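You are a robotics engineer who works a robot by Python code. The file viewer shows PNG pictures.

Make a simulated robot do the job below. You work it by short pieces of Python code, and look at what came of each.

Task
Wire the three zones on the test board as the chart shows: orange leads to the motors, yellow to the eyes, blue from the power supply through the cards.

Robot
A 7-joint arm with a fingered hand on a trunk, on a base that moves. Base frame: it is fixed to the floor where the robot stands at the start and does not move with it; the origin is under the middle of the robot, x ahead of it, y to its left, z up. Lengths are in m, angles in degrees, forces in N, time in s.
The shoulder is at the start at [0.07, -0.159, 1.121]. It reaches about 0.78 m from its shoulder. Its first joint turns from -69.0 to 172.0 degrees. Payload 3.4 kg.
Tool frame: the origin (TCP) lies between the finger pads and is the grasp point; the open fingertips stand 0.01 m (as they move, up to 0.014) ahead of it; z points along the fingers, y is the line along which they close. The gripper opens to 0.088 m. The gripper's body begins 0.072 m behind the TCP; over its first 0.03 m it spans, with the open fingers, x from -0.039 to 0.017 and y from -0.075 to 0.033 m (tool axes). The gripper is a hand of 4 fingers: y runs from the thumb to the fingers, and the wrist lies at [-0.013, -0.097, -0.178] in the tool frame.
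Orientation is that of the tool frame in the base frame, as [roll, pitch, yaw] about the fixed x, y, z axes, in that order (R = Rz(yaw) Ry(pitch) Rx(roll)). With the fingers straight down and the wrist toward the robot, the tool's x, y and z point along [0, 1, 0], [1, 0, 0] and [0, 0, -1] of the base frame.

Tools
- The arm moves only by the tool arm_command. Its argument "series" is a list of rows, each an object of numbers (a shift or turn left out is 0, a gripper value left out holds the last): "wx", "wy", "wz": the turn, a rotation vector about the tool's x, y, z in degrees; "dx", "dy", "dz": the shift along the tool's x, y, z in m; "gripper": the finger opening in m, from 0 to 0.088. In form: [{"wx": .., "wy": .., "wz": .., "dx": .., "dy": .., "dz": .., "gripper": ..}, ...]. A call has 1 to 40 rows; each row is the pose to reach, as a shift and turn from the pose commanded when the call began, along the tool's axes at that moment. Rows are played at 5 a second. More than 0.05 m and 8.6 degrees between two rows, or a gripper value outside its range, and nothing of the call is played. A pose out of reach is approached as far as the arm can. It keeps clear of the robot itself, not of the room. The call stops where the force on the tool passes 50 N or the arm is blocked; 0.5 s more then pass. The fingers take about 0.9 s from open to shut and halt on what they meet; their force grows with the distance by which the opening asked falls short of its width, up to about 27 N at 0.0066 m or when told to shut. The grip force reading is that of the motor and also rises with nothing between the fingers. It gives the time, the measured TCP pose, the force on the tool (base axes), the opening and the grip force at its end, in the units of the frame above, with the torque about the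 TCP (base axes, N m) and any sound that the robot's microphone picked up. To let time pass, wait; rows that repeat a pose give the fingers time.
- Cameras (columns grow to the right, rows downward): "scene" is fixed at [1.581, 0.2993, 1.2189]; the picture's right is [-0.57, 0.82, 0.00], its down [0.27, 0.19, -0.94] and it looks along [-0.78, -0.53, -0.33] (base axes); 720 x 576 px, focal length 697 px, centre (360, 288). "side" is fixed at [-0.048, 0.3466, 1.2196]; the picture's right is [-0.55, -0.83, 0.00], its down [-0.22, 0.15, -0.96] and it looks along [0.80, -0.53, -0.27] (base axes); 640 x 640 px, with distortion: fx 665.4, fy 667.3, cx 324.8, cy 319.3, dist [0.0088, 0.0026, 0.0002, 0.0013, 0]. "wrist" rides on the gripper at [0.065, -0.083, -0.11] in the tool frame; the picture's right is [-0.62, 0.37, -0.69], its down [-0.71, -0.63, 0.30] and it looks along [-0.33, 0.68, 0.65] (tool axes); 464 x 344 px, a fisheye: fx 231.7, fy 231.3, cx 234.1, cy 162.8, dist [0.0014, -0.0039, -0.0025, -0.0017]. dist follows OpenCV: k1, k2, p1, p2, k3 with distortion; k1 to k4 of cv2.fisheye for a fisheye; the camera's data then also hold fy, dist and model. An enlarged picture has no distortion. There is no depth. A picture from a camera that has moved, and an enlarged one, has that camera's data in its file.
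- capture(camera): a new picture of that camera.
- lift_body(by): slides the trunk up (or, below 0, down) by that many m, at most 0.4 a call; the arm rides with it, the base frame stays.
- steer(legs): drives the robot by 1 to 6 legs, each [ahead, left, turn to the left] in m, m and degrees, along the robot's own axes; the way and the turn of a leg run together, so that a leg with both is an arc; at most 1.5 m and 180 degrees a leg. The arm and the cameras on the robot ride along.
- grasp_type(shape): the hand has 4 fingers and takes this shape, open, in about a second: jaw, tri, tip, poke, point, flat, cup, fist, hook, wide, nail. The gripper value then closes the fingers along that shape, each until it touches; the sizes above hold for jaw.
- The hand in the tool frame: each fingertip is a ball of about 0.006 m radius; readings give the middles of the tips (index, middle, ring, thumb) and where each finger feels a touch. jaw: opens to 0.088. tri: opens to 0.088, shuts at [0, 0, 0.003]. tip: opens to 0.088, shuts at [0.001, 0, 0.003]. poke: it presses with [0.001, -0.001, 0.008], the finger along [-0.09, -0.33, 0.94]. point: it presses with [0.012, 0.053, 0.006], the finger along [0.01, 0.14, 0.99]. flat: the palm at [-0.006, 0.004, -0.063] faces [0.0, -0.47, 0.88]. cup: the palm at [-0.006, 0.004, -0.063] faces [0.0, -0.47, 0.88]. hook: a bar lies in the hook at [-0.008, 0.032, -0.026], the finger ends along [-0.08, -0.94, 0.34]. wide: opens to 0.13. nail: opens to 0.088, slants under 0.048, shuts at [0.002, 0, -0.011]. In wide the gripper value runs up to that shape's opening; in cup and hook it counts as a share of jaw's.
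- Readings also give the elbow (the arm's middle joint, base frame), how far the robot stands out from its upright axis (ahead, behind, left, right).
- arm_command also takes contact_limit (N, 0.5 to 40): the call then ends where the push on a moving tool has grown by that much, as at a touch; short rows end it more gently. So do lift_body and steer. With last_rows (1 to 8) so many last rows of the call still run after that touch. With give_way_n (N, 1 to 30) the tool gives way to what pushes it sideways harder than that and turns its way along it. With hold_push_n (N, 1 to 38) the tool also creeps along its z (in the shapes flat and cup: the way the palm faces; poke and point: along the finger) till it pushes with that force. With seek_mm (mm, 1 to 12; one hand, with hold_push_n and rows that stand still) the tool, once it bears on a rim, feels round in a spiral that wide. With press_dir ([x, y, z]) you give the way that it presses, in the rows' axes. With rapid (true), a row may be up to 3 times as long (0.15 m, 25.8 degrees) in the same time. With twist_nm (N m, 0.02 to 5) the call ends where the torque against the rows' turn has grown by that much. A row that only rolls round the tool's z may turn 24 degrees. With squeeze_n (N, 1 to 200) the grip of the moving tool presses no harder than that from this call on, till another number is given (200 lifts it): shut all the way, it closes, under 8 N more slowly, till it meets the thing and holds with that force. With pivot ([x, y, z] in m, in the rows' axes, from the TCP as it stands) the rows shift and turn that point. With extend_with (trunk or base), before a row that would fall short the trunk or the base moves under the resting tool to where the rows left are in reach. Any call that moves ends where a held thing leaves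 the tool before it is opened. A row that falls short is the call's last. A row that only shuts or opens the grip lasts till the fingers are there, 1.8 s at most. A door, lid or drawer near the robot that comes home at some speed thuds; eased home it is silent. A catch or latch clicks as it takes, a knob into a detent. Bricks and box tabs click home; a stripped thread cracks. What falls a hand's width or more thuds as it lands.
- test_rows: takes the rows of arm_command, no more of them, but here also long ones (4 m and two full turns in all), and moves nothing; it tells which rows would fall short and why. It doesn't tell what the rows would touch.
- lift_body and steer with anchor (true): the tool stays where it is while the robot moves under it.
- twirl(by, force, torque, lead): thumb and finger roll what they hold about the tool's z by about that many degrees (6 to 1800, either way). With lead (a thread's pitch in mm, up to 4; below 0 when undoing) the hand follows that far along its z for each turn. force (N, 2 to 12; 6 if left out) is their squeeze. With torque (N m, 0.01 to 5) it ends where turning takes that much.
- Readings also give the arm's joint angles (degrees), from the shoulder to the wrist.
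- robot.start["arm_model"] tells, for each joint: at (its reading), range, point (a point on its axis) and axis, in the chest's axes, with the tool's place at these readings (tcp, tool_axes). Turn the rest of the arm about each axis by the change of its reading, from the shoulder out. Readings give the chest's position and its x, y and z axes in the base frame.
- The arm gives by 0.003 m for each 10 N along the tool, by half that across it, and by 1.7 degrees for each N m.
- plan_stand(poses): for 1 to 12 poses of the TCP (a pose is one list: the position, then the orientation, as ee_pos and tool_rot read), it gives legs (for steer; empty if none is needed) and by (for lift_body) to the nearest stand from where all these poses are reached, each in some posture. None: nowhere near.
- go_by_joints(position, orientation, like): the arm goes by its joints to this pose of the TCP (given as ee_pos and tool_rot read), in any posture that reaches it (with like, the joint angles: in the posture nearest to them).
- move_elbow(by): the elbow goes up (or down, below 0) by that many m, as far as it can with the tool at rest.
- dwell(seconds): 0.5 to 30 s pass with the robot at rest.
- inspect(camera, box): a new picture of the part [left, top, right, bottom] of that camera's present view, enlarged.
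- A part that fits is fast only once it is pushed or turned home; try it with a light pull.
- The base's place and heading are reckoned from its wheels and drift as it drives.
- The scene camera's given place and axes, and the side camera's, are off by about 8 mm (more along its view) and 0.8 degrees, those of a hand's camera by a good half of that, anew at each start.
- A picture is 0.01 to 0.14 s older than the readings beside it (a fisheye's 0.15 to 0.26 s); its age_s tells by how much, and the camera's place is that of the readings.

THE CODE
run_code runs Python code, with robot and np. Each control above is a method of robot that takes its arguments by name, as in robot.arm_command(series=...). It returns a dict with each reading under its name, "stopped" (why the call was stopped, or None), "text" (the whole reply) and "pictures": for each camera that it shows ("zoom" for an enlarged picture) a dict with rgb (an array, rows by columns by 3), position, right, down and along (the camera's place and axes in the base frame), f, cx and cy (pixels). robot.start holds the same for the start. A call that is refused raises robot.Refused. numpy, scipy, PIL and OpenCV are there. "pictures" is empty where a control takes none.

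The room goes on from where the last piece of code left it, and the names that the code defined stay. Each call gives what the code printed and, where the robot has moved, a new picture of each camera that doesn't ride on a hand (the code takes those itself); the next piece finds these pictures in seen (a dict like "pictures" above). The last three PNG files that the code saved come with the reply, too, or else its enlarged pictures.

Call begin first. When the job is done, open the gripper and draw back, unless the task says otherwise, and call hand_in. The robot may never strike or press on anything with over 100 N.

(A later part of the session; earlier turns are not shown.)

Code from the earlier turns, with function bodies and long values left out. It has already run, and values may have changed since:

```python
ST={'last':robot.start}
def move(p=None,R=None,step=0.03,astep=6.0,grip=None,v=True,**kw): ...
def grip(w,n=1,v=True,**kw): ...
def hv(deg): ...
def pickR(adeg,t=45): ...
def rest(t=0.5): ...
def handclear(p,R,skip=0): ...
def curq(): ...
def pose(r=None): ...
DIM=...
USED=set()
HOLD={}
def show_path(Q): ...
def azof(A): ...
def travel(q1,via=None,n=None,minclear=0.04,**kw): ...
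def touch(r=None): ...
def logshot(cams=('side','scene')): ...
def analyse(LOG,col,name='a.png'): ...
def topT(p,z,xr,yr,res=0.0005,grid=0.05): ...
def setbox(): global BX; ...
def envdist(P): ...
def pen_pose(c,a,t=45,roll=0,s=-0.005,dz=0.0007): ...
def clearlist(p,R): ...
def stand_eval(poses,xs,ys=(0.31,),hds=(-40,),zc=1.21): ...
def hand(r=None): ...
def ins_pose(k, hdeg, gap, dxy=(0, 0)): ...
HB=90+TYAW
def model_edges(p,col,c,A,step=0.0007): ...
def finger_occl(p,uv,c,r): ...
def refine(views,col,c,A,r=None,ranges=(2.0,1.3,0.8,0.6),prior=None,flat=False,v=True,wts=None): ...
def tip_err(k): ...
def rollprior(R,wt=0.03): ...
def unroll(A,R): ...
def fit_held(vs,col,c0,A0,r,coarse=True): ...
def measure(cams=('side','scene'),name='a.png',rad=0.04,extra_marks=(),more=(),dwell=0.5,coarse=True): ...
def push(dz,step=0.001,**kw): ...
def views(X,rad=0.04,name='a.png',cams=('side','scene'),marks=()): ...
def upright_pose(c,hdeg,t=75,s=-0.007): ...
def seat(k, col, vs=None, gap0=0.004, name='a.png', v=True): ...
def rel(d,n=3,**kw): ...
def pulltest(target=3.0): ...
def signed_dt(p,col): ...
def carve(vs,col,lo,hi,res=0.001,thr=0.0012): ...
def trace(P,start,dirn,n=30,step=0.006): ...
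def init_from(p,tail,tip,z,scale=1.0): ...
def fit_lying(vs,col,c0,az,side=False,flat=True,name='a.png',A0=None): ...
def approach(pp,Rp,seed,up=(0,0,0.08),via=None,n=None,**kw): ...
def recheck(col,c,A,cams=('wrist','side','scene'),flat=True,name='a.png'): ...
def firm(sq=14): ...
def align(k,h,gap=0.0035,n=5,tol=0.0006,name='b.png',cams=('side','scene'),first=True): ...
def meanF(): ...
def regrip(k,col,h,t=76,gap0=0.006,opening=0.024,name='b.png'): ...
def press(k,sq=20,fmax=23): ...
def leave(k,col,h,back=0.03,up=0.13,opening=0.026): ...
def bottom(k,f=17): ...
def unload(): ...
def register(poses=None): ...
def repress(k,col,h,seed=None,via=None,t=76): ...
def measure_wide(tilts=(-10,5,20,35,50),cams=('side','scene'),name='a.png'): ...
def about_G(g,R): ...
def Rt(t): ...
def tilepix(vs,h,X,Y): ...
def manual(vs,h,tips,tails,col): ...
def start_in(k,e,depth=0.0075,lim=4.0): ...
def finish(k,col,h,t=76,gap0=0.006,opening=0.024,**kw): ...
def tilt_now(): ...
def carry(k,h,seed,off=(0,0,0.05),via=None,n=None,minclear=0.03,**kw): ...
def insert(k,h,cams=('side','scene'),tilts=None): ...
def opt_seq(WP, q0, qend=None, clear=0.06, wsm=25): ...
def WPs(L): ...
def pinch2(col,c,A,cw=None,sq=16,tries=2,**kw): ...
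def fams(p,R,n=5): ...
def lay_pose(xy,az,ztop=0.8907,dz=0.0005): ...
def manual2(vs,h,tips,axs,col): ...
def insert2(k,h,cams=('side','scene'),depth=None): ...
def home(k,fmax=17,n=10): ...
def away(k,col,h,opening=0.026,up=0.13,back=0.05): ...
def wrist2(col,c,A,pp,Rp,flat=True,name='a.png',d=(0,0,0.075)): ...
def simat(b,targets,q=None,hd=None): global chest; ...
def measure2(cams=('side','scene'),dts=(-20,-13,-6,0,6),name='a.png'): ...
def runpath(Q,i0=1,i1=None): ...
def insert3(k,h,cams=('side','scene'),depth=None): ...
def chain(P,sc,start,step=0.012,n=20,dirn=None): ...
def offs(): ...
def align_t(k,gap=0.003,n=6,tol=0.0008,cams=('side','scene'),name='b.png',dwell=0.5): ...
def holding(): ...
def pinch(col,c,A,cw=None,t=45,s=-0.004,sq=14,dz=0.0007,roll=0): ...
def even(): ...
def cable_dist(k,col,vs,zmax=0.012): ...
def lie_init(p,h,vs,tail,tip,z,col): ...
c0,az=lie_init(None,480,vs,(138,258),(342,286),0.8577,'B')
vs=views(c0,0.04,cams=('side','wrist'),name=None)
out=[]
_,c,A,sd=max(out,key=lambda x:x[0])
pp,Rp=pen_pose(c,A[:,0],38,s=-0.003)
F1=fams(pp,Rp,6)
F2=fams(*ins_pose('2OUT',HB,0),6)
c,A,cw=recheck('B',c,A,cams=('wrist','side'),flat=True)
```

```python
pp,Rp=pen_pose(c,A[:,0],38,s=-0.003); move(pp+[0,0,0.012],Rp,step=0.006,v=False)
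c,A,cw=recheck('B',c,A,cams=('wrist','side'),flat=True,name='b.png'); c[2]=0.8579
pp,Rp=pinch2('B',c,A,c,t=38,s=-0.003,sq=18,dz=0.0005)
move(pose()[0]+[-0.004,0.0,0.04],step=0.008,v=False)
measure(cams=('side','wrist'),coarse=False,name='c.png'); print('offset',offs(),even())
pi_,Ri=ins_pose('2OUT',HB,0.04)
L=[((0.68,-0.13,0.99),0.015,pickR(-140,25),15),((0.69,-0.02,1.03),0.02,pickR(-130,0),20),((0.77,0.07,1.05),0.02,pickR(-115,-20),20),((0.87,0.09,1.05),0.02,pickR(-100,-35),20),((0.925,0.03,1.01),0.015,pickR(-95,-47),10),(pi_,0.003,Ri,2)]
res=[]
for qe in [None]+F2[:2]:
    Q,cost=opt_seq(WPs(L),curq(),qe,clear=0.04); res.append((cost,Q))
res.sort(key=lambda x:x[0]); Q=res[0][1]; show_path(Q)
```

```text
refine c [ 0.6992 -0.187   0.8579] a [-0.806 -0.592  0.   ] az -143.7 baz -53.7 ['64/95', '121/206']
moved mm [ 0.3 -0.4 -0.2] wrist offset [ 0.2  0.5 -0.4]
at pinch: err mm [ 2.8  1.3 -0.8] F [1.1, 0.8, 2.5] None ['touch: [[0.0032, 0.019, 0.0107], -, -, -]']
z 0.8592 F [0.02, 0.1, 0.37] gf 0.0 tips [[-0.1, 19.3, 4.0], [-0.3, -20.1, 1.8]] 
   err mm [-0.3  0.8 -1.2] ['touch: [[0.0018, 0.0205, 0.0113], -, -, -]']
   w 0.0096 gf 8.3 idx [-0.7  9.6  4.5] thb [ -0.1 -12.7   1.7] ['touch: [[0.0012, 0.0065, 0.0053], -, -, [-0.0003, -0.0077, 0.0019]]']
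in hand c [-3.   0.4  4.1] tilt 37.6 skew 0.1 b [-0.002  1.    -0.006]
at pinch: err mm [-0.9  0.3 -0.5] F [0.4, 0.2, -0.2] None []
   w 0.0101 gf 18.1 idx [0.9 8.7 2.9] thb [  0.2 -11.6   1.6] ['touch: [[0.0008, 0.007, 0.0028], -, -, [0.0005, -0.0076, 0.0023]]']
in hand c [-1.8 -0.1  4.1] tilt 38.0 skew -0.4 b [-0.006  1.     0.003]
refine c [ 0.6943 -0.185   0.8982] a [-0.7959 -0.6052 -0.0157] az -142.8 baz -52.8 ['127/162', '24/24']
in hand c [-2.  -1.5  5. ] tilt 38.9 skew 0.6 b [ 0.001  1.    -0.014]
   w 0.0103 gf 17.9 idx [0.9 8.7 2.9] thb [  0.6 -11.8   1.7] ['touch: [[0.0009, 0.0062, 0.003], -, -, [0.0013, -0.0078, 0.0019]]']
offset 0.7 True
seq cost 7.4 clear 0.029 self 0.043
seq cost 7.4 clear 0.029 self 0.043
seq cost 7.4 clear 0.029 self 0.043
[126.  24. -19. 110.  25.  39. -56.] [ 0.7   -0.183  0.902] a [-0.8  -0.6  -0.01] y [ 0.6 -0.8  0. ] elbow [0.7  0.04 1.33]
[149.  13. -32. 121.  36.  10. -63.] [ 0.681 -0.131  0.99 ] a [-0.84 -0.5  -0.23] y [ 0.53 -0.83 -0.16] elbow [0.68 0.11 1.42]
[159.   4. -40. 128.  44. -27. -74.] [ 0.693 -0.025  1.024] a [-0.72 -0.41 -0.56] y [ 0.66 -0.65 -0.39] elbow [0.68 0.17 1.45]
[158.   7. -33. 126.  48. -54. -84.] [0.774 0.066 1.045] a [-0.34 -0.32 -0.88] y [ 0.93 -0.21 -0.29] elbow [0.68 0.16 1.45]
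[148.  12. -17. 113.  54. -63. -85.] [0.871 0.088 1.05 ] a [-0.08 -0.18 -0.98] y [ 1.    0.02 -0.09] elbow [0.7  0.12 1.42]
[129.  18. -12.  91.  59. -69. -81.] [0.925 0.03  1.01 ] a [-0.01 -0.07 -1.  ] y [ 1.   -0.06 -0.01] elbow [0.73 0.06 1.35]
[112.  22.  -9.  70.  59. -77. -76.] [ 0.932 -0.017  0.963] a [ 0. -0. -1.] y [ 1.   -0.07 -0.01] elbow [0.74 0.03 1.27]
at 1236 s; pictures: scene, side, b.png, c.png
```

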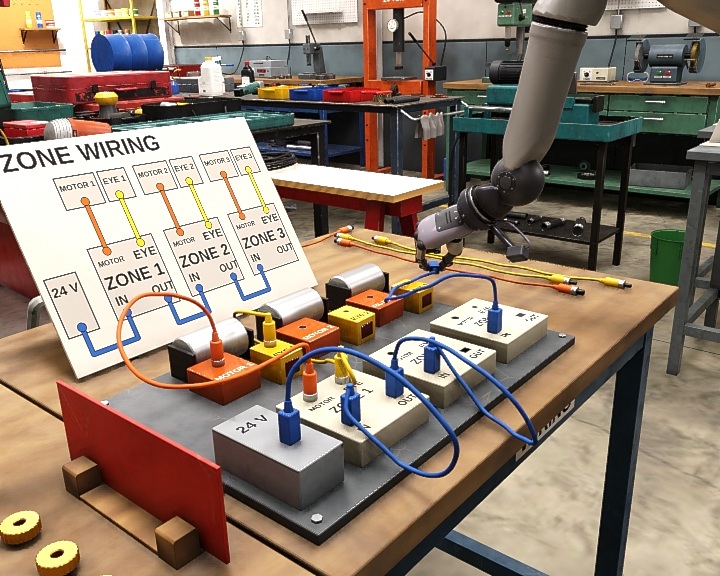

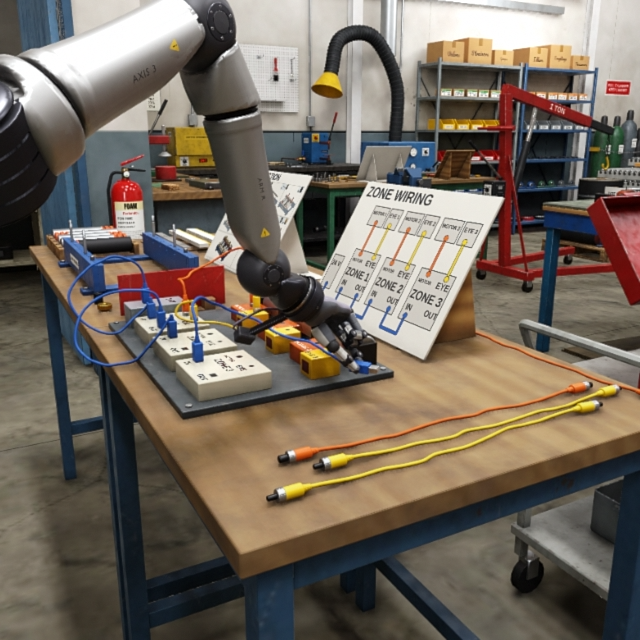

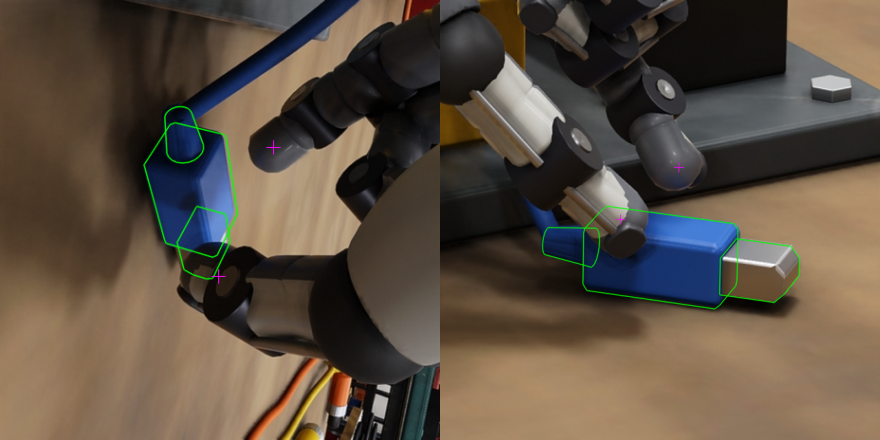

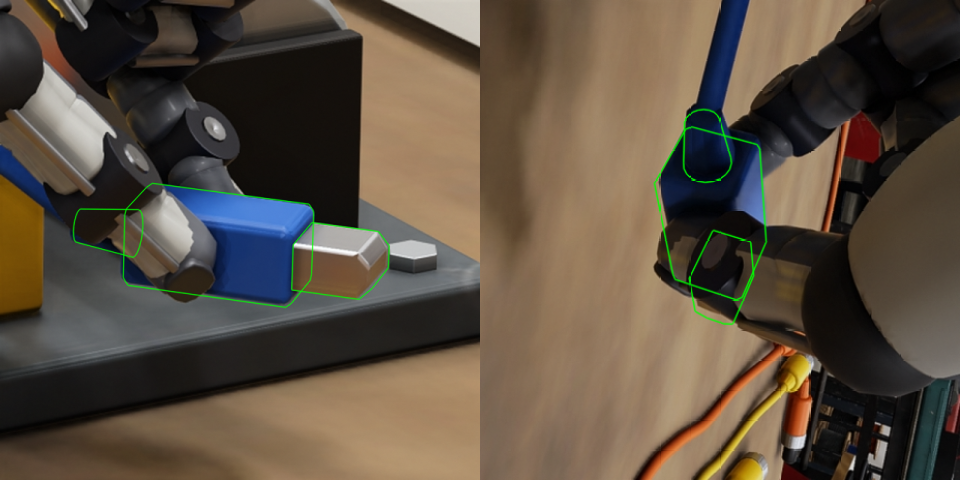

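```python
L=[((0.66,-0.15,1.02),0.015,pickR(-140,25),15),((0.63,-0.04,1.10),0.02,pickR(-125,-5),25),((0.68,0.06,1.14),0.02,pickR(-110,-35),25),((0.80,0.13,1.15),0.02,pickR(-105,-50),25),((0.90,0.12,1.09),0.02,pickR(-100,-50),20),((0.93,0.04,1.01),0.015,pickR(-95,-50),10),(pi_,0.003,Ri,2)]
res=[]
for qe in [None]+F2[:2]:
    Q,cost=opt_seq(WPs(L),curq(),qe,clear=0.04); res.append((cost,Q))
res.sort(key=lambda x:x[0]); Q=res[0][1]; show_path(Q)
```

```text
seq cost 9.9 clear 0.029 self 0.040
seq cost 9.9 clear 0.029 self 0.040
seq cost 9.9 clear 0.029 self 0.040
[126.  24. -19. 110.  25.  39. -56.] [ 0.7   -0.183  0.902] a [-0.8  -0.6  -0.01] y [ 0.6 -0.8  0. ] elbow [0.7  0.04 1.33]
[151.  12. -39. 116.  34.  -3. -64.] [ 0.661 -0.152  1.02 ] a [-0.83 -0.49 -0.26] y [ 0.53 -0.82 -0.2 ] elbow [0.68 0.12 1.43]
[158.   3. -59. 116.  39. -53. -76.] [ 0.632 -0.045  1.094] a [-0.69 -0.33 -0.65] y [ 0.67 -0.61 -0.42] elbow [0.68 0.17 1.45]
[158.   3. -58. 119.  41. -86. -85.] [0.684 0.057 1.134] a [-0.32 -0.09 -0.94] y [ 0.92 -0.25 -0.3 ] elbow [0.68 0.17 1.45]
[157.   1. -34. 121.  53. -94. -85.] [0.801 0.127 1.148] a [-0.05  0.07 -1.  ] y [ 1.    0.06 -0.06] elbow [0.7  0.18 1.45]
[141.   1. -20. 108.  65. -87. -85.] [0.899 0.118 1.09 ] a [-0.01  0.05 -1.  ] y [ 0.99  0.12 -0.01] elbow [0.76 0.14 1.4 ]
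[124.   8. -20.  89.  70. -81. -84.] [0.93  0.04  1.011] a [-0. -0. -1.] y [ 1.   -0.02 -0.01] elbow [0.77 0.08 1.33]
[110.  14. -19.  70.  71. -84. -79.] [ 0.932 -0.017  0.963] a [ 0. -0. -1.] y [ 1.   -0.07 -0.01] elbow [0.76 0.05 1.27]
at 1236 s; pictures: none, as the robot has not moved
```

```python
runpath(Q,1,6); hand()
```

```text
t=1243.4 pos [0.8996, 0.121, 1.0904] rot [-179.4, -54.2, 96.6] F [-0.3, 0.0, -0.4] T [0.0, -0.01, -0.02] w 0.0083 gf 18.1 stop None
  q [142.4, 3.4, -17.6, 107.7, 62.6, -83.9, -83.0]
   w 0.0083 gf 18.1 idx [ 0.9 10.1  2.1] thb [  0.6 -11.8   1.7] ['touch: [[0.0006, 0.0075, 0.0035], -, -, [0.001, -0.0078, 0.0025]]']
at 1243 s; pictures: scene, side
```

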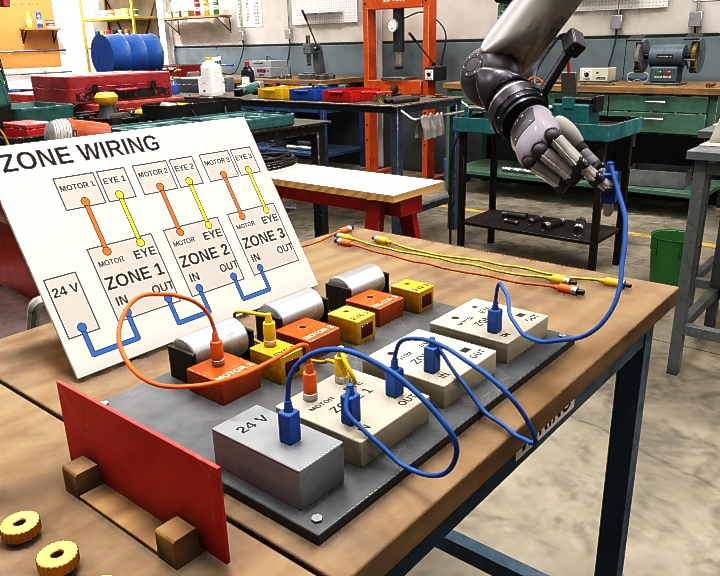

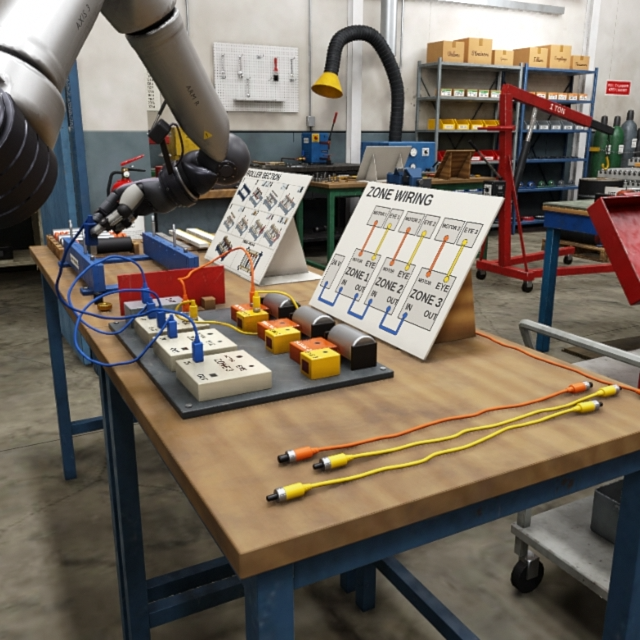

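```python
runpath(Q,6); move(pose()[0]+[0,0,-0.015],step=0.008,v=False); measure2(dts=(-12,-6,0,5)); print(offs())
```

```text
t=1247.5 pos [0.9301, -0.014, 0.9626] rot [-179.2, -51.1, 85.7] F [0.1, -0.4, 0.2] T [0.03, -0.02, -0.01] w 0.0082 gf 17.7 stop None
  q [110.5, 15.2, -17.6, 70.2, 68.6, -82.4, -79.0]
[97, 300, 289, 300, 298, 300, 298, 300]
refine c [ 0.9304 -0.0148  0.9431] a [-0.0198 -0.0006 -0.9998] az -178.3 baz -2.9 ['151/159', '159/163']
in hand c [-2.6  0.1  5.2] tilt 38.8 skew -0.7 b [0.005 1.    0.026]
   w 0.0082 gf 17.8 idx [1.1 9.3 2.8] thb [  0.6 -11.8   1.7] ['touch: [[0.0006, 0.007, 0.0037], -, -, [0.0012, -0.0076, 0.0029]]']
0.5
at 1249 s; pictures: scene, side, a.png
```

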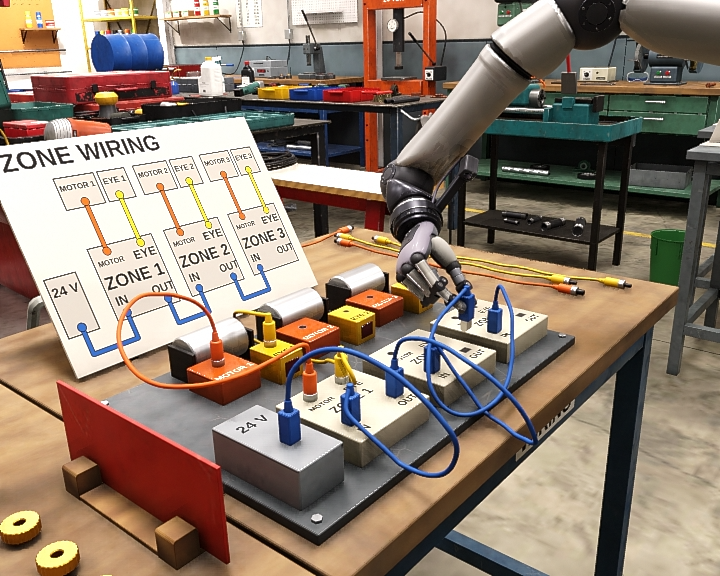

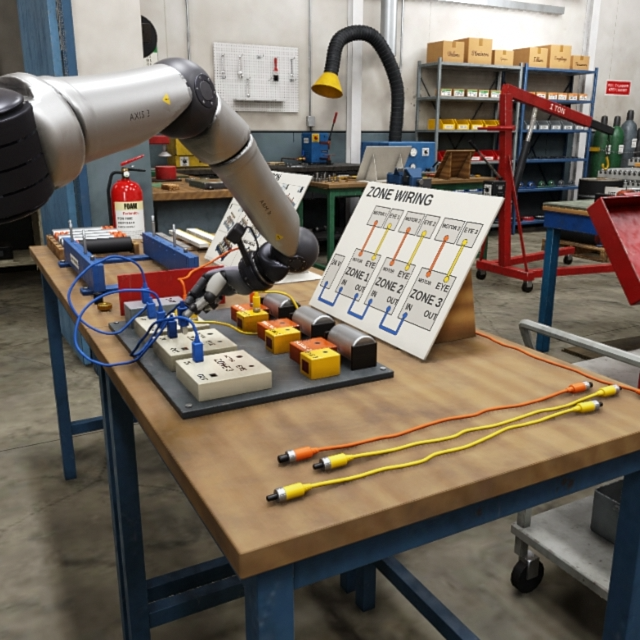

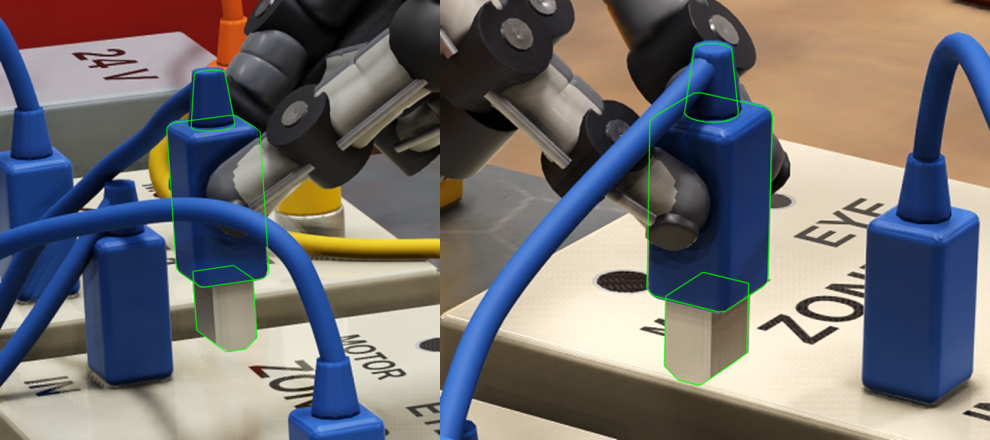

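```python
gap=insert3('2OUT',HB)
if gap is not None and gap<0.0095:
    grip(0.0,n=2,squeeze_n=20,v=False); hand()
    s=home('2OUT',n=14); print(s)
    if s and meanF()[2]<15: rel([0,0,-0.002])
    seat('2OUT','B',gap0=0.002,name='c.png')
```

```text
hand clearance at depth (np.float64(0.015885053450253157), 9)
0 ['145/156', '157/167'] tip-socket mm [-0.3 -0.7 11.5] lean deg [ 0.1 -0.1] yaw err 0.6
4 ['144/165', '141/149'] 0.7 tip-socket mm [-0.3 -0.   6.4] lean deg [-1.9 -0. ] yaw err -2.8
in hand c [-1.1 -0.3  4.2] tilt 38.7 skew -2.2 b [-0.047  0.999  0.003]
   w 0.0082 gf 17.7 idx [1.1 9.3 2.8] thb [  0.6 -11.8   1.7] ['touch: [[0.0013, 0.0073, 0.0029], -, -, [0.0008, -0.0071, 0.0022]]']
dz -8.3 F [-1.4, 0.5, 2.1] stop None
   w 0.0082 gf 18.2 idx [1.1 9.3 2.8] thb [  0.6 -11.8   1.7] ['touch: [[0.001, 0.0078, 0.0031], -, -, [0.0013, -0.008, 0.0021]]']
z 0.9179 F [-0.35, 0.18, 3.21] gf 17.7 tips [[1.1, 9.3, 2.8], [0.6, -11.8, 1.7]] 
z 0.9160 F [0.18, -0.46, 2.97] gf 18.3 tips [[1.1, 9.3, 2.8], [0.6, -11.8, 1.7]] 
z 0.9145 F [0.18, -0.19, 5.15] gf 17.4 tips [[1.1, 9.3, 2.8], [0.6, -11.8, 1.7]] 
estimated depth mm 7.6
seat 2OUT gap mm [ 0.1 -0.2  6.2] lean [-1.6  0. ] score 283
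   w 0.0082 gf 20.5 idx [1.1 9.3 2.8] thb [  0.6 -11.8   1.7] ['touch: [[0.0006, 0.0076, 0.0024], -, -, [0.0016, -0.008, 0.0024]]']
z 0.9147 F [-0.64, -0.82, 6.71] gf 19.9 tips [[1.1, 9.3, 2.8], [0.6, -11.8, 1.7]] 
z 0.9129 F [-0.67, -0.14, 9.04] gf 20.2 tips [[1.5, 9.2, 3.2], [1.6, -11.4, 2.1]] 
z 0.9129 F [-0.21, -0.42, 10.54] gf 20.0 tips [[1.5, 9.2, 3.2], [1.6, -11.4, 2.1]] 
z 0.9083 F [-0.33, 0.03, 8.88] gf 20.4 tips [[1.5, 9.2, 3.2], [1.6, -11.4, 2.1]] ['heard: snap']
z 0.9078 F [-0.38, 0.51, 10.84] gf 19.9 tips [[1.5, 9.2, 3.2], [1.6, -11.4, 2.1]] 
z 0.9072 F [-1.61, -0.48, 14.8] gf 20.7 tips [[1.5, 9.2, 3.2], [1.6, -11.4, 2.1]] 
True
z 0.9067 F [-1.43, -0.49, 17.12] gf 19.9 tips [[1.5, 9.2, 3.2], [2.9, -12.0, 2.3]] 
seat 2OUT gap mm [ 0.3 -0.1  0.2] lean [ 0.3 -0.2] score 233
at 1266 s; pictures: scene, side, b.png, a.png, c.png
```

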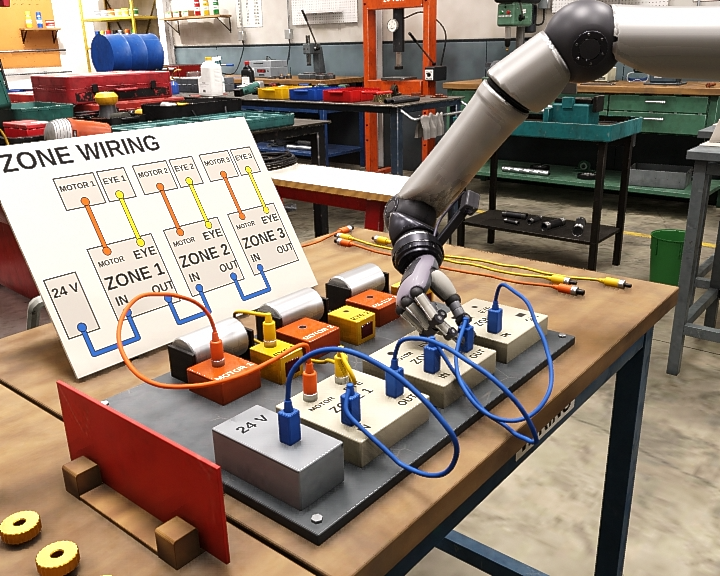

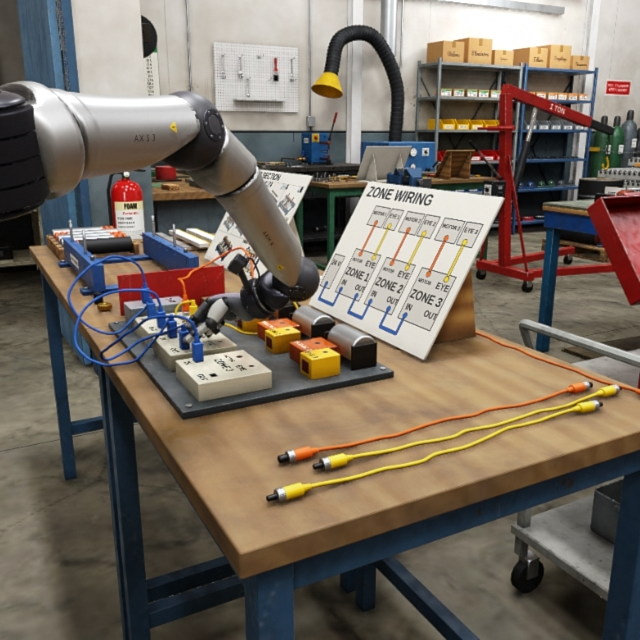

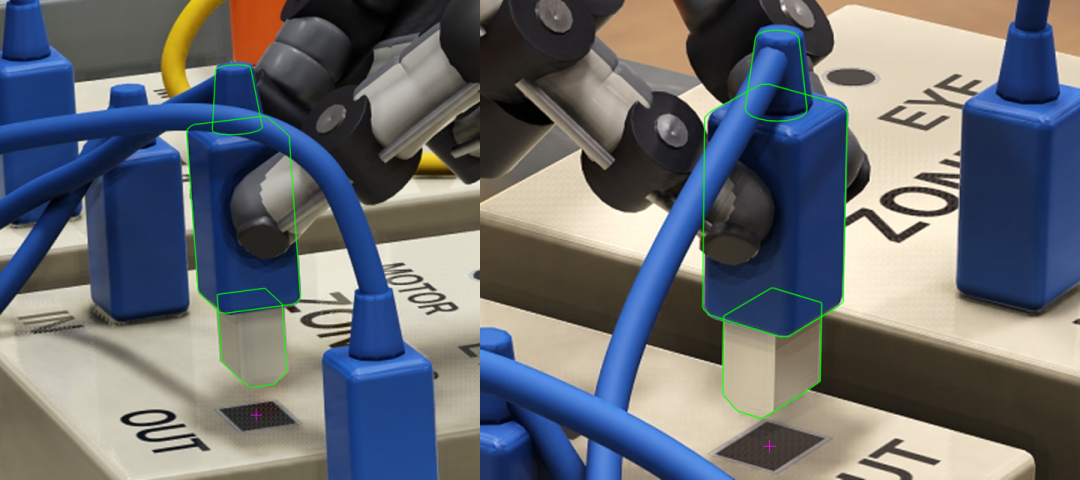

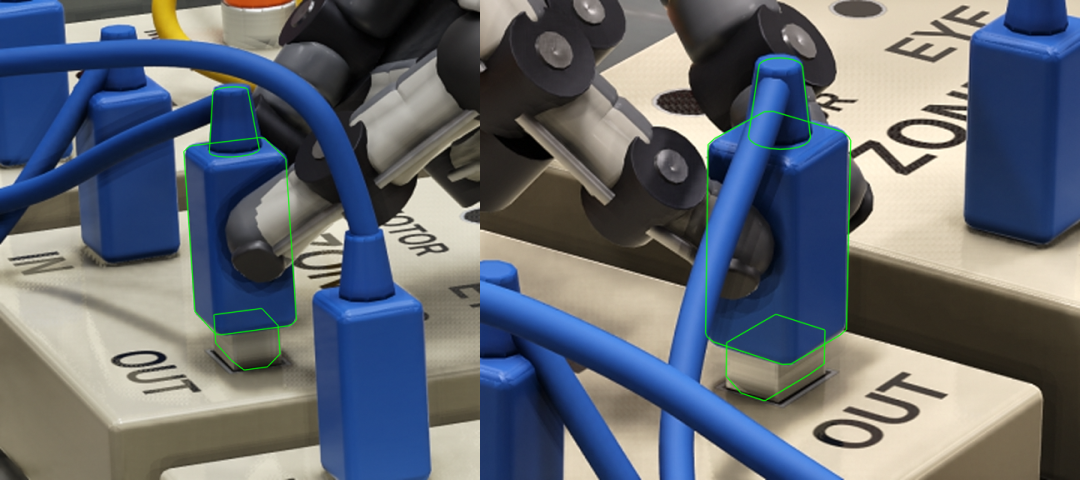

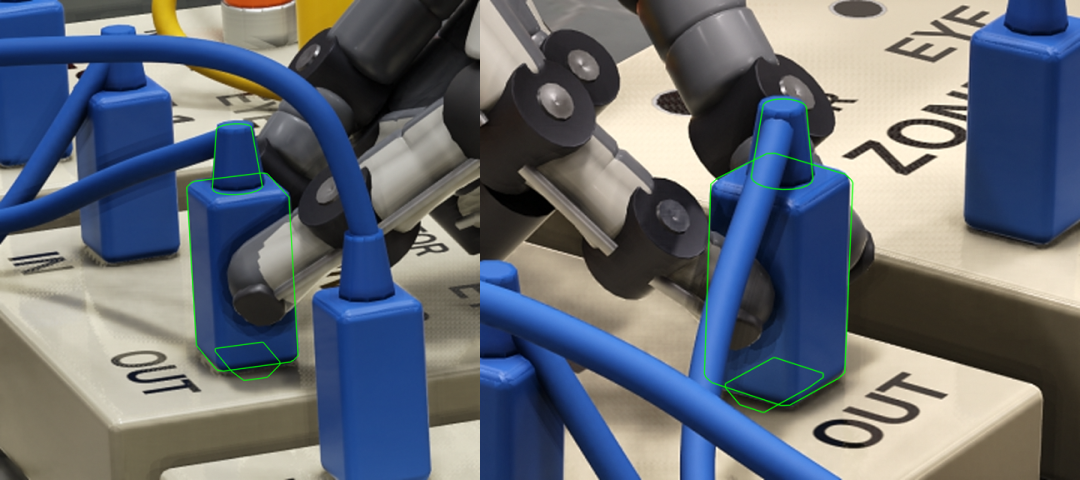

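```python
def unload():
    for i in range(4):
        F=meanF()
        if F[2]<6.5: break
        rel([0,0,float(min((F[2]-4)*0.00045,0.004))],n=2)
def away(k,col,h,opening=0.024,up=0.13,back=0.05):
    unload(); grip(opening,n=2,v=False); p0,R0=pose()
    move(p0-hv(h)*0.02+[0,0,0.012],step=0.008,v=False); move(p0-hv(h)*back+[0,0,up],step=0.02,v=False)
    USED.add(k); setbox(); HOLD.clear(); rest()
    return seat(k,col,gap0=0.001,name='b.png')[2]
away('2OUT','B',HB)
vs=views([0.55,-0.02,0.858],0.08,name='a.png'); vs2=views([0.52,-0.465,0.858],0.08,name='c.png')
```

```text
z 0.9069 F [-0.61, 0.74, 10.96] gf 20.4 tips [[1.1, 9.2, 2.5], [2.0, -11.6, 2.2]] 
z 0.9083 F [-0.9, 0.71, 7.54] gf 20.2 tips [[1.1, 9.2, 2.5], [0.3, -12.0, 1.9]] 
z 0.9086 F [-0.35, 0.25, 5.46] gf 20.2 tips [[0.7, 8.1, 3.8], [0.3, -12.0, 1.9]] 
seat 2OUT gap mm [-0.1 -0.1  0.7] lean [-0.5  0.4] score 282
at 1275 s; pictures: scene, side, b.png, a.png, c.png
```

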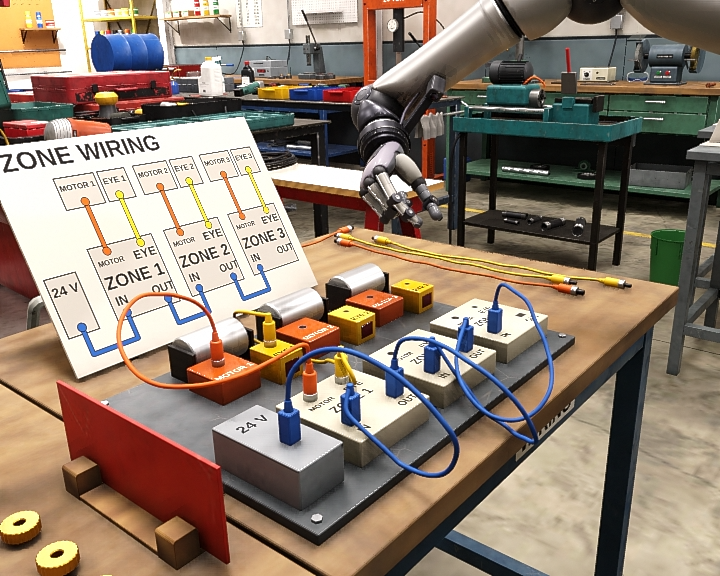

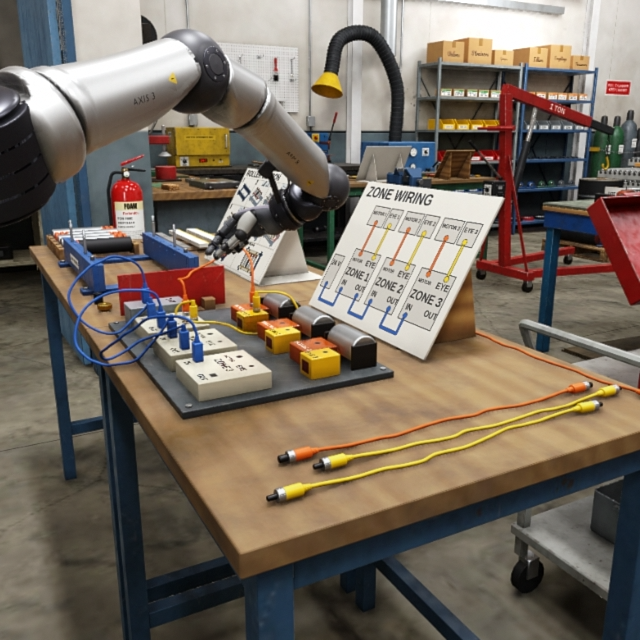

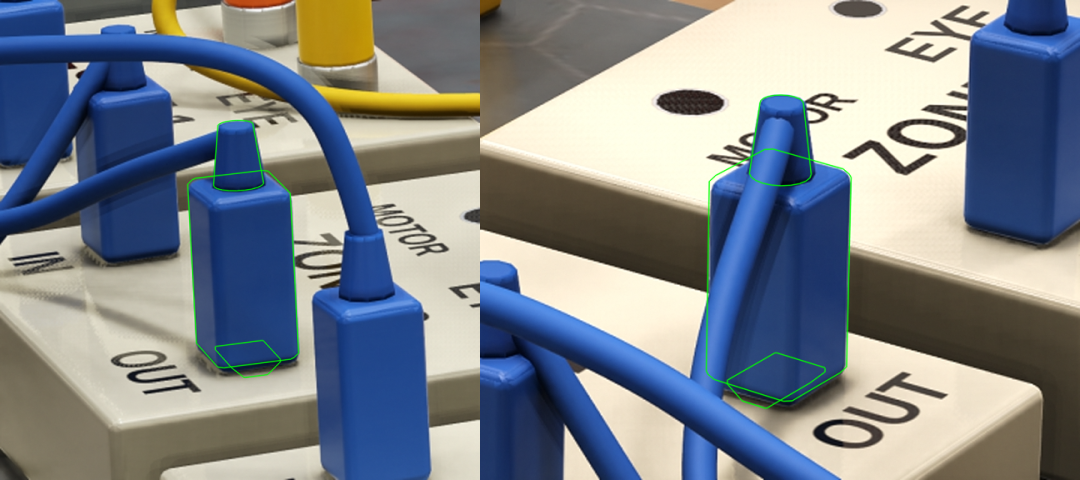

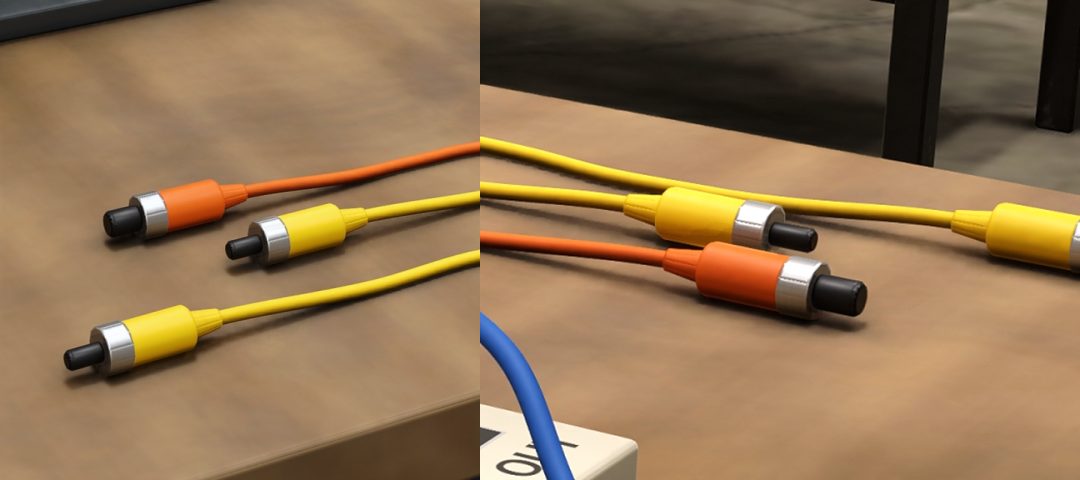

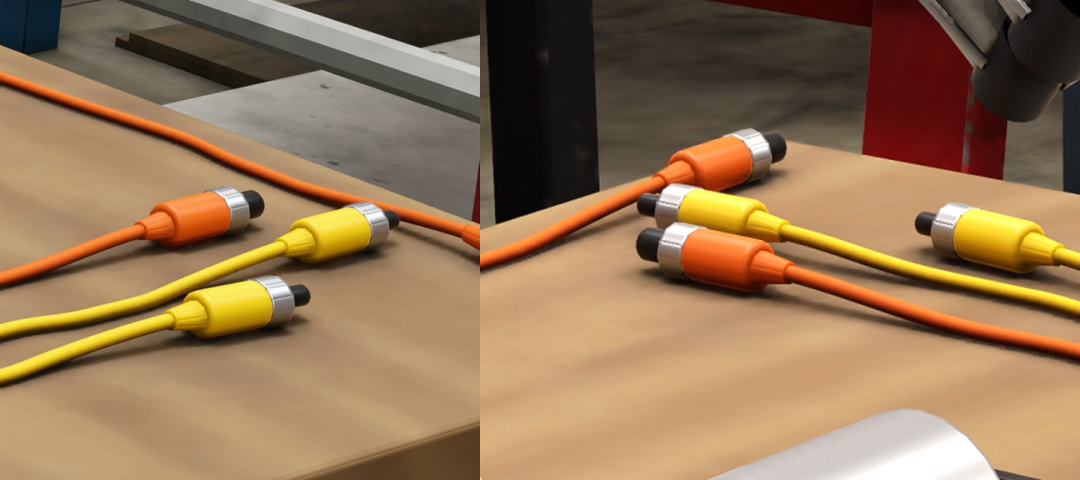

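```python
vs=views([0.585,-0.02,0.858],0.04,name=None)
c,A=fit_lying(vs,'O',np.array([0.585,-0.02,0.8578]),85)
keepU=set(USED)
for t in (35,45):
    pp,Rp=pen_pose(c,A[:,0],t,s=-0.004,dz=0); HOLD.update(col='O',c=Rp.T@(c-pp),A=Rp.T@A)
    for k,ex in (('2M',['M2']),('M2',['2M']),('2E',['2M','M2','E2']),('E2',['2M','M2','2E']),('3M',['2M','M2','2E','E2','M3']),('M3',['2M','M2','2E','E2','3M']),('3E',['2M','M2','2E','E2','3M','M3','E3']),('E3',['2M','M2','2E','E2','3M','M3','3E'])):
        USED.update(ex); setbox()
        print(t,k,' '.join('%d:%d'%(h,handclear(*ins_pose(k,h,-0.0105),2)[0]*1000) for h in range(-90,91,15)))
        USED.clear(); USED.update(keepU); setbox()
HOLD.clear()
```

```text
refine c [ 0.5807 -0.0143  0.8579] a [0.092  0.9958 0.    ] az 84.7 baz 174.7 ['153/198', '197/210']
35 2M -90:-4 -75:-11 -60:-9 -45:-9 -30:0 -15:2 0:0 15:14 30:16 45:20 60:20 75:20 90:15
35 M2 -90:10 -75:-1 -60:0 -45:4 -30:3 -15:-1 0:-12 15:-12 30:-12 45:-12 60:-12 75:-12 90:-12
35 2E -90:-6 -75:-6 -60:-3 -45:-8 -30:-2 -15:-2 0:5 15:16 30:16 45:20 60:11 75:1 90:-1
35 E2 -90:3 -75:2 -60:7 -45:16 -30:16 -15:16 0:4 15:-5 30:2 45:-6 60:-6 75:-6 90:-6
35 3M -90:-4 -75:-1 -60:1 -45:1 -30:9 -15:10 0:13 15:14 30:16 45:20 60:20 75:20 90:15
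35 M3 -90:10 -75:-1 -60:0 -45:4 -30:3 -15:-1 0:-12 15:-12 30:-12 45:-12 60:-12 75:-12 90:-12
35 3E -90:10 -75:12 -60:14 -45:14 -30:17 -15:18 0:18 15:16 30:16 45:20 60:11 75:1 90:-1
35 E3 -90:3 -75:2 -60:7 -45:20 -30:20 -15:17 0:13 15:11 30:5 45:-6 60:-6 75:-6 90:-6
45 2M -90:4 -75:-3 -60:0 -45:4 -30:8 -15:16 0:18 15:21 30:22 45:22 60:22 75:22 90:22
45 M2 -90:16 -75:12 -60:12 -45:8 -30:5 -15:0 0:-3 15:-3 30:-3 45:-3 60:-3 75:-3 90:-3
45 2E -90:1 -75:4 -60:3 -45:4 -30:5 -15:9 0:16 15:22 30:22 45:22 60:17 75:10 90:4
45 E2 -90:21 -75:19 -60:21 -45:22 -30:22 -15:18 0:8 15:2 30:7 45:2 60:2 75:2 90:2
45 3M -90:5 -75:7 -60:5 -45:4 -30:9 -15:17 0:20 15:21 30:22 45:22 60:22 75:22 90:22
45 M3 -90:16 -75:12 -60:12 -45:8 -30:5 -15:0 0:-3 15:-3 30:-3 45:-3 60:-3 75:-3 90:-3
45 3E -90:11 -75:17 -60:22 -45:22 -30:22 -15:22 0:22 15:22 30:22 45:22 60:17 75:10 90:4
45 E3 -90:21 -75:19 -60:21 -45:22 -30:22 -15:18 0:15 15:14 30:8 45:2 60:2 75:2 90:2
at 1275 s; pictures: a.png
```

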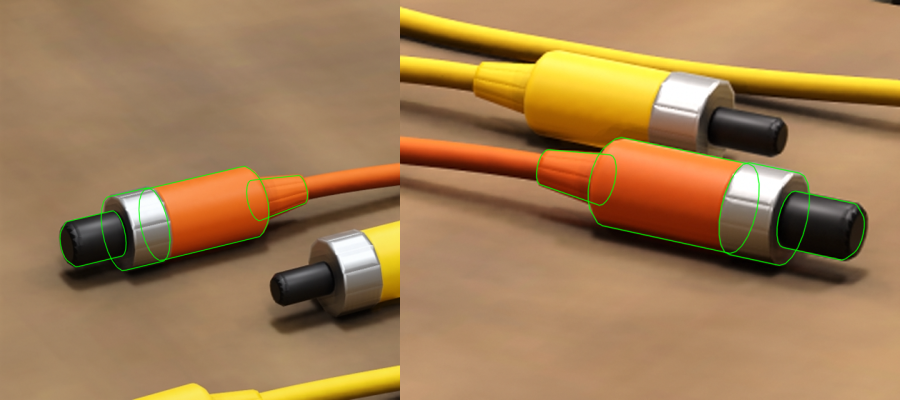

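```python
pp,Rp=pen_pose(c,A[:,0],48,s=-0.004,dz=0); print('pick'); F1=fams(pp,Rp)
HOLD.update(col='O',c=Rp.T@(c-pp),A=Rp.T@A); pi_,Ri=ins_pose('M2',-45,0.035); print('ins'); F2=fams(pi_,Ri)
def Lm(pi_,Ri): return [((0.59,0.015,0.95),0.01,pickR(85,45),8),((0.61,0.03,1.07),0.015,pickR(90,40),15),((0.70,-0.04,1.10),0.02,pickR(110,25),20),((0.82,-0.13,1.07),0.02,pickR(125,0),20),((0.92,-0.19,1.02),0.015,pickR(135,-25),15),(pi_,0.004,Ri,2)]
res=[]
for q0 in F1[:2]:
    for qe in [None]+F2[:2]:
        Q,cost=opt_seq(WPs(Lm(pi_,Ri)),q0,qe,clear=0.04); res.append((cost,Q))
res.sort(key=lambda x:x[0]); QB=res[0][1]; show_path(QB); HOLD.clear()
grip(0.022,n=1,v=False)
approach(pp,Rp,QB[0],up=(0,0,0.08),via=[(0.74,-0.08,1.10)],n=7)
move(pp+[0,0,0.022],Rp,step=0.012,v=False)
c,A,cw=recheck('O',c,A,flat=True)
```

```text
pick
    36 [107, 38, -16, 77, -23, -79, 101]
    32 [88, 10, -50, 77, 26, -80, 69]
    20 [107, 63, 16, 77, 123, 95, -60]
ins
    52 [105, 30, 38, 74, 57, 62, -7]
    42 [92, 39, 64, 74, 42, 73, -17]
    27 [114, 4, -1, 74, 87, 38, 4]
seq cost 10.0 clear 0.001 self 0.068
seq cost 11.7 clear 0.001 self 0.054
seq cost 11.7 clear 0.001 self 0.054
seq cost 11.1 clear 0.001 self 0.072
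seq cost 11.3 clear 0.001 self 0.067
seq cost 11.3 clear 0.001 self 0.067
[107.  38. -16.  77. -23. -79. 101.] [ 0.58 -0.02  0.86] a [ 0.09  1.   -0.  ] y [-1.    0.09 -0.  ] elbow [0.66 0.   1.24]
[130.  30. -27.  98. -24. -79. 105.] [0.59  0.014 0.95 ] a [ 0.09  1.   -0.02] y [-1.    0.09  0.02] elbow [0.67 0.03 1.33]
[150.  16. -30. 110. -27. -88. 105.] [0.611 0.028 1.068] a [-0.02  1.   -0.09] y [-1.   -0.01  0.08] elbow [0.67 0.11 1.42]
[152.   6. -19. 103. -31. -81. 110.] [ 0.7   -0.041  1.098] a [-0.27  0.85 -0.45] y [-0.96 -0.27  0.05] elbow [0.7  0.15 1.43]
[142.   1. -12.  91. -38. -61. 123.] [ 0.82  -0.13   1.069] a [-0.34  0.52 -0.78] y [-0.87 -0.49  0.04] elbow [0.76 0.14 1.4 ]
[127.  -3. -12.  80. -48. -42. 141.] [ 0.92 -0.19  1.02] a [-0.2   0.23 -0.95] y [-0.78 -0.62  0.01] elbow [0.8  0.13 1.35]
[112.  -7. -18.  70. -56. -26. 160.] [ 0.976 -0.219  0.959] a [-0.04  0.09 -1.  ] y [-0.71 -0.7  -0.03] elbow [0.83 0.12 1.28]
  target [103.  29. -25.  77.  -9. -76.  92.] margin 35
path cost 5.5 clear 0.081 self 0.134
t=1284.1 pos [0.5794, -0.0184, 0.9407] rot [-179.9, 47.8, -94.8] F [0.8, 0.0, 0.1] T [-0.01, -0.01, -0.01] w 0.0213 gf 0.1 stop None
  q [118.6, 24.2, -33.7, 88.1, -11.5, -79.2, 89.6]
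refine c [ 0.5806 -0.0142  0.8579] a [0.0898 0.996  0.    ] az 84.8 baz 174.8 ['48/84', '136/178', '168/200']
moved mm [-0.   0.1 -0. ] wrist offset [-2.   2.1  0.2]
at 1286 s; pictures: scene, side, a.png
```

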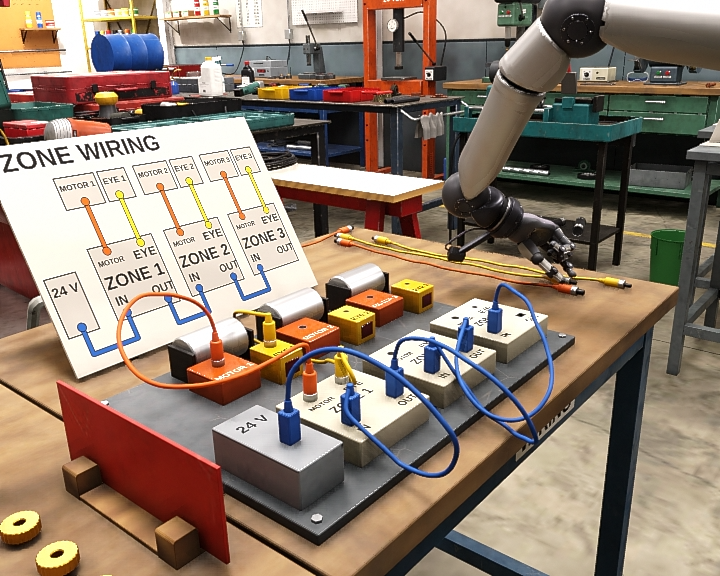

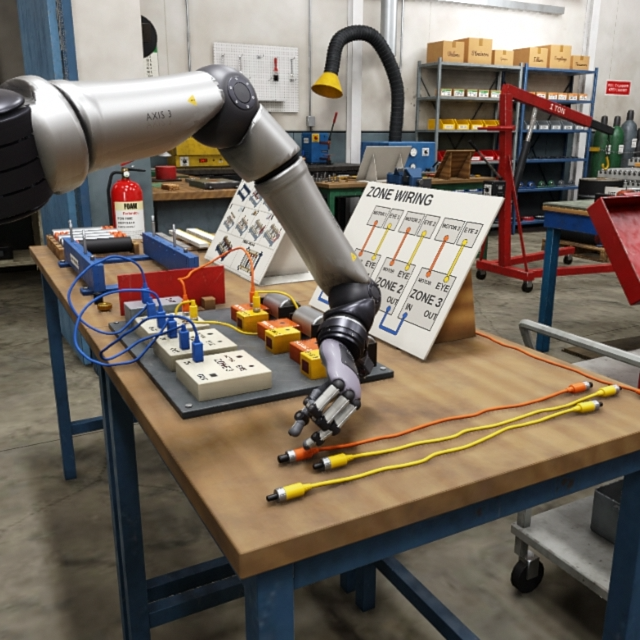

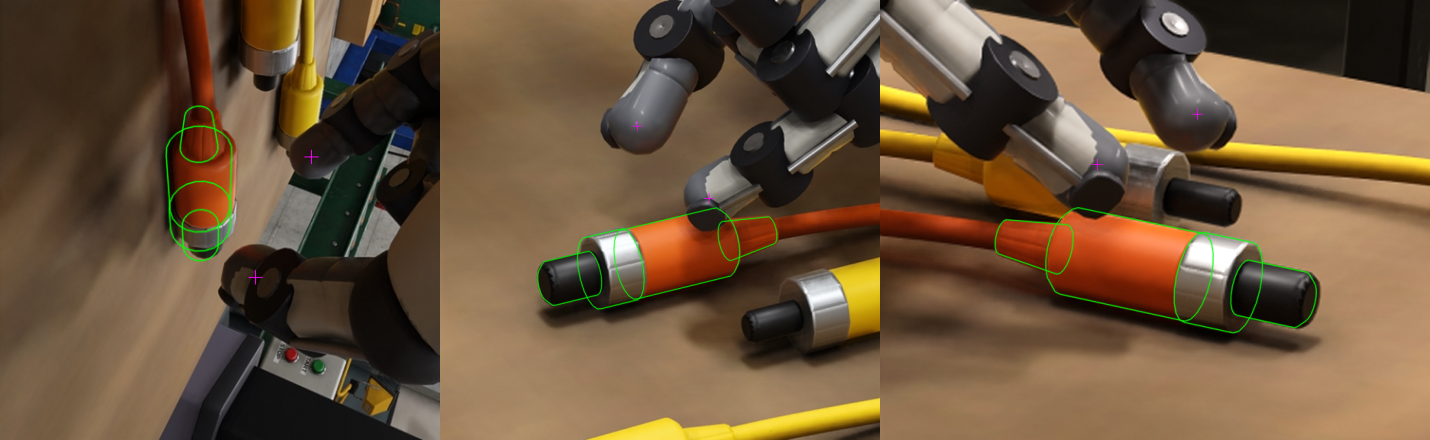

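```python
pp,Rp=pinch2('O',c,A,c+(cw-c)*0.25,t=48,s=-0.004,sq=18,dz=-0.0002)
move(pose()[0]+[0.0,0.003,0.02],step=0.008,v=False)
measure2(dts=(-4,0),name='c.png'); print('offset',offs(),even())
pi_,Ri=ins_pose('M2',-45,0.035)
Q,cost=opt_seq(WPs(Lm(pi_,Ri)),curq(),F2[0],clear=0.04); show_path(Q)
```

```text
at pinch: err mm [ 0.2 -0.8  0.7] F [-0.1, -0.4, 1.1] None ['touch: [[0.0027, 0.0187, 0.0111], -, -, -]']
z 0.8602 F [-0.09, -0.36, 0.34] gf 0.0 tips [[-0.6, 15.9, 3.6], [0.5, -17.9, 3.3]] 
   err mm [ 0.2 -0.4  0.8] []
   w 0.0095 gf 8.2 idx [ 1.7 10.1  4.2] thb [ -0.4 -10.1   1.6] ['touch: [[0.0012, 0.0072, 0.0041], -, -, [0.0007, -0.007, 0.0027]]']
in hand c [-2.3  0.8  5.1] tilt 47.9 skew -0.4 b [-0.01   1.     0.001]
at pinch: err mm [-0.5 -0.2  1.4] F [-0.4, 0.8, 0.7] None []
z 0.8593 F [0.0, -0.47, 2.04] gf 0.0 tips [[0.3, 16.2, 3.8], [-0.1, -17.2, 2.2]] 
   err mm [-0.1 -0.2 -0.1] ['touch: [[0.002, 0.0189, 0.0109], -, -, [0.003, -0.0198, 0.0101]]']
   w 0.0074 gf 18.2 idx [ 0.8 10.1  3.5] thb [ -0.8 -11.    2.1] ['touch: [[0.0018, 0.0075, 0.0049], -, -, [-0.0003, -0.0073, 0.0017]]']
in hand c [-2.3 -3.2  6. ] tilt 48.0 skew 0.1 b [0.005 1.    0.003]
[249, 248, 247, 247]
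refine c [ 0.5835 -0.0126  0.876 ] a [0.1135 0.9935 0.0105] az 83.5 baz 173.5 ['131/136', '129/140']
in hand c [-2.1 -4.5  5.2] tilt 47.3 skew -1.1 b [-0.009  1.     0.019]
   w 0.0069 gf 8.4 idx [0.7 6.9 3. ] thb [  0.4 -11.2   1.7] ['touch: [[0.0007, 0.0043, 0.0032], -, -, [-0.0009, -0.0101, 0.0019]]']
offset 0.3 True
seq cost 10.8 clear 0.020 self 0.058
[106.  27. -28.  81.  -9. -76.  92.] [ 0.579 -0.016  0.878] a [0.11 0.99 0.01] y [-1.    0.09  0.  ] elbow [0.71 0.01 1.25]
[121.  16. -37.  99.  -6. -73.  89.] [0.59  0.015 0.95 ] a [ 0.11  0.99 -0.02] y [-1.    0.09  0.  ] elbow [0.73 0.05 1.32]
[139.  -0. -44. 111.  -7. -79.  80.] [0.61  0.028 1.068] a [ 0.01  1.   -0.07] y [-1.   -0.01 -0.03] elbow [0.75 0.13 1.4 ]
[150.  -4. -38. 105.  -2. -67.  67.] [ 0.698 -0.043  1.096] a [-0.27  0.89 -0.37] y [-0.85 -0.41 -0.33] elbow [0.74 0.17 1.43]
[145.  -4. -32. 100.  18. -35.  47.] [ 0.819 -0.133  1.068] a [-0.34  0.52 -0.78] y [-0.45 -0.83 -0.33] elbow [0.75 0.16 1.42]
[132.  -3. -23.  95.  51.  -0.  27.] [ 0.92  -0.192  1.019] a [-0.15  0.17 -0.97] y [-0.38 -0.92 -0.09] elbow [0.79 0.13 1.37]
[113.  -2. -10.  76.  88.  32.  10.] [ 0.971 -0.218  0.958] a [ 0.01 -0.01 -1.  ] y [-0.7  -0.72  0.02] elbow [0.82 0.11 1.29]
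at 1300 s; pictures: scene, side, c.png
```

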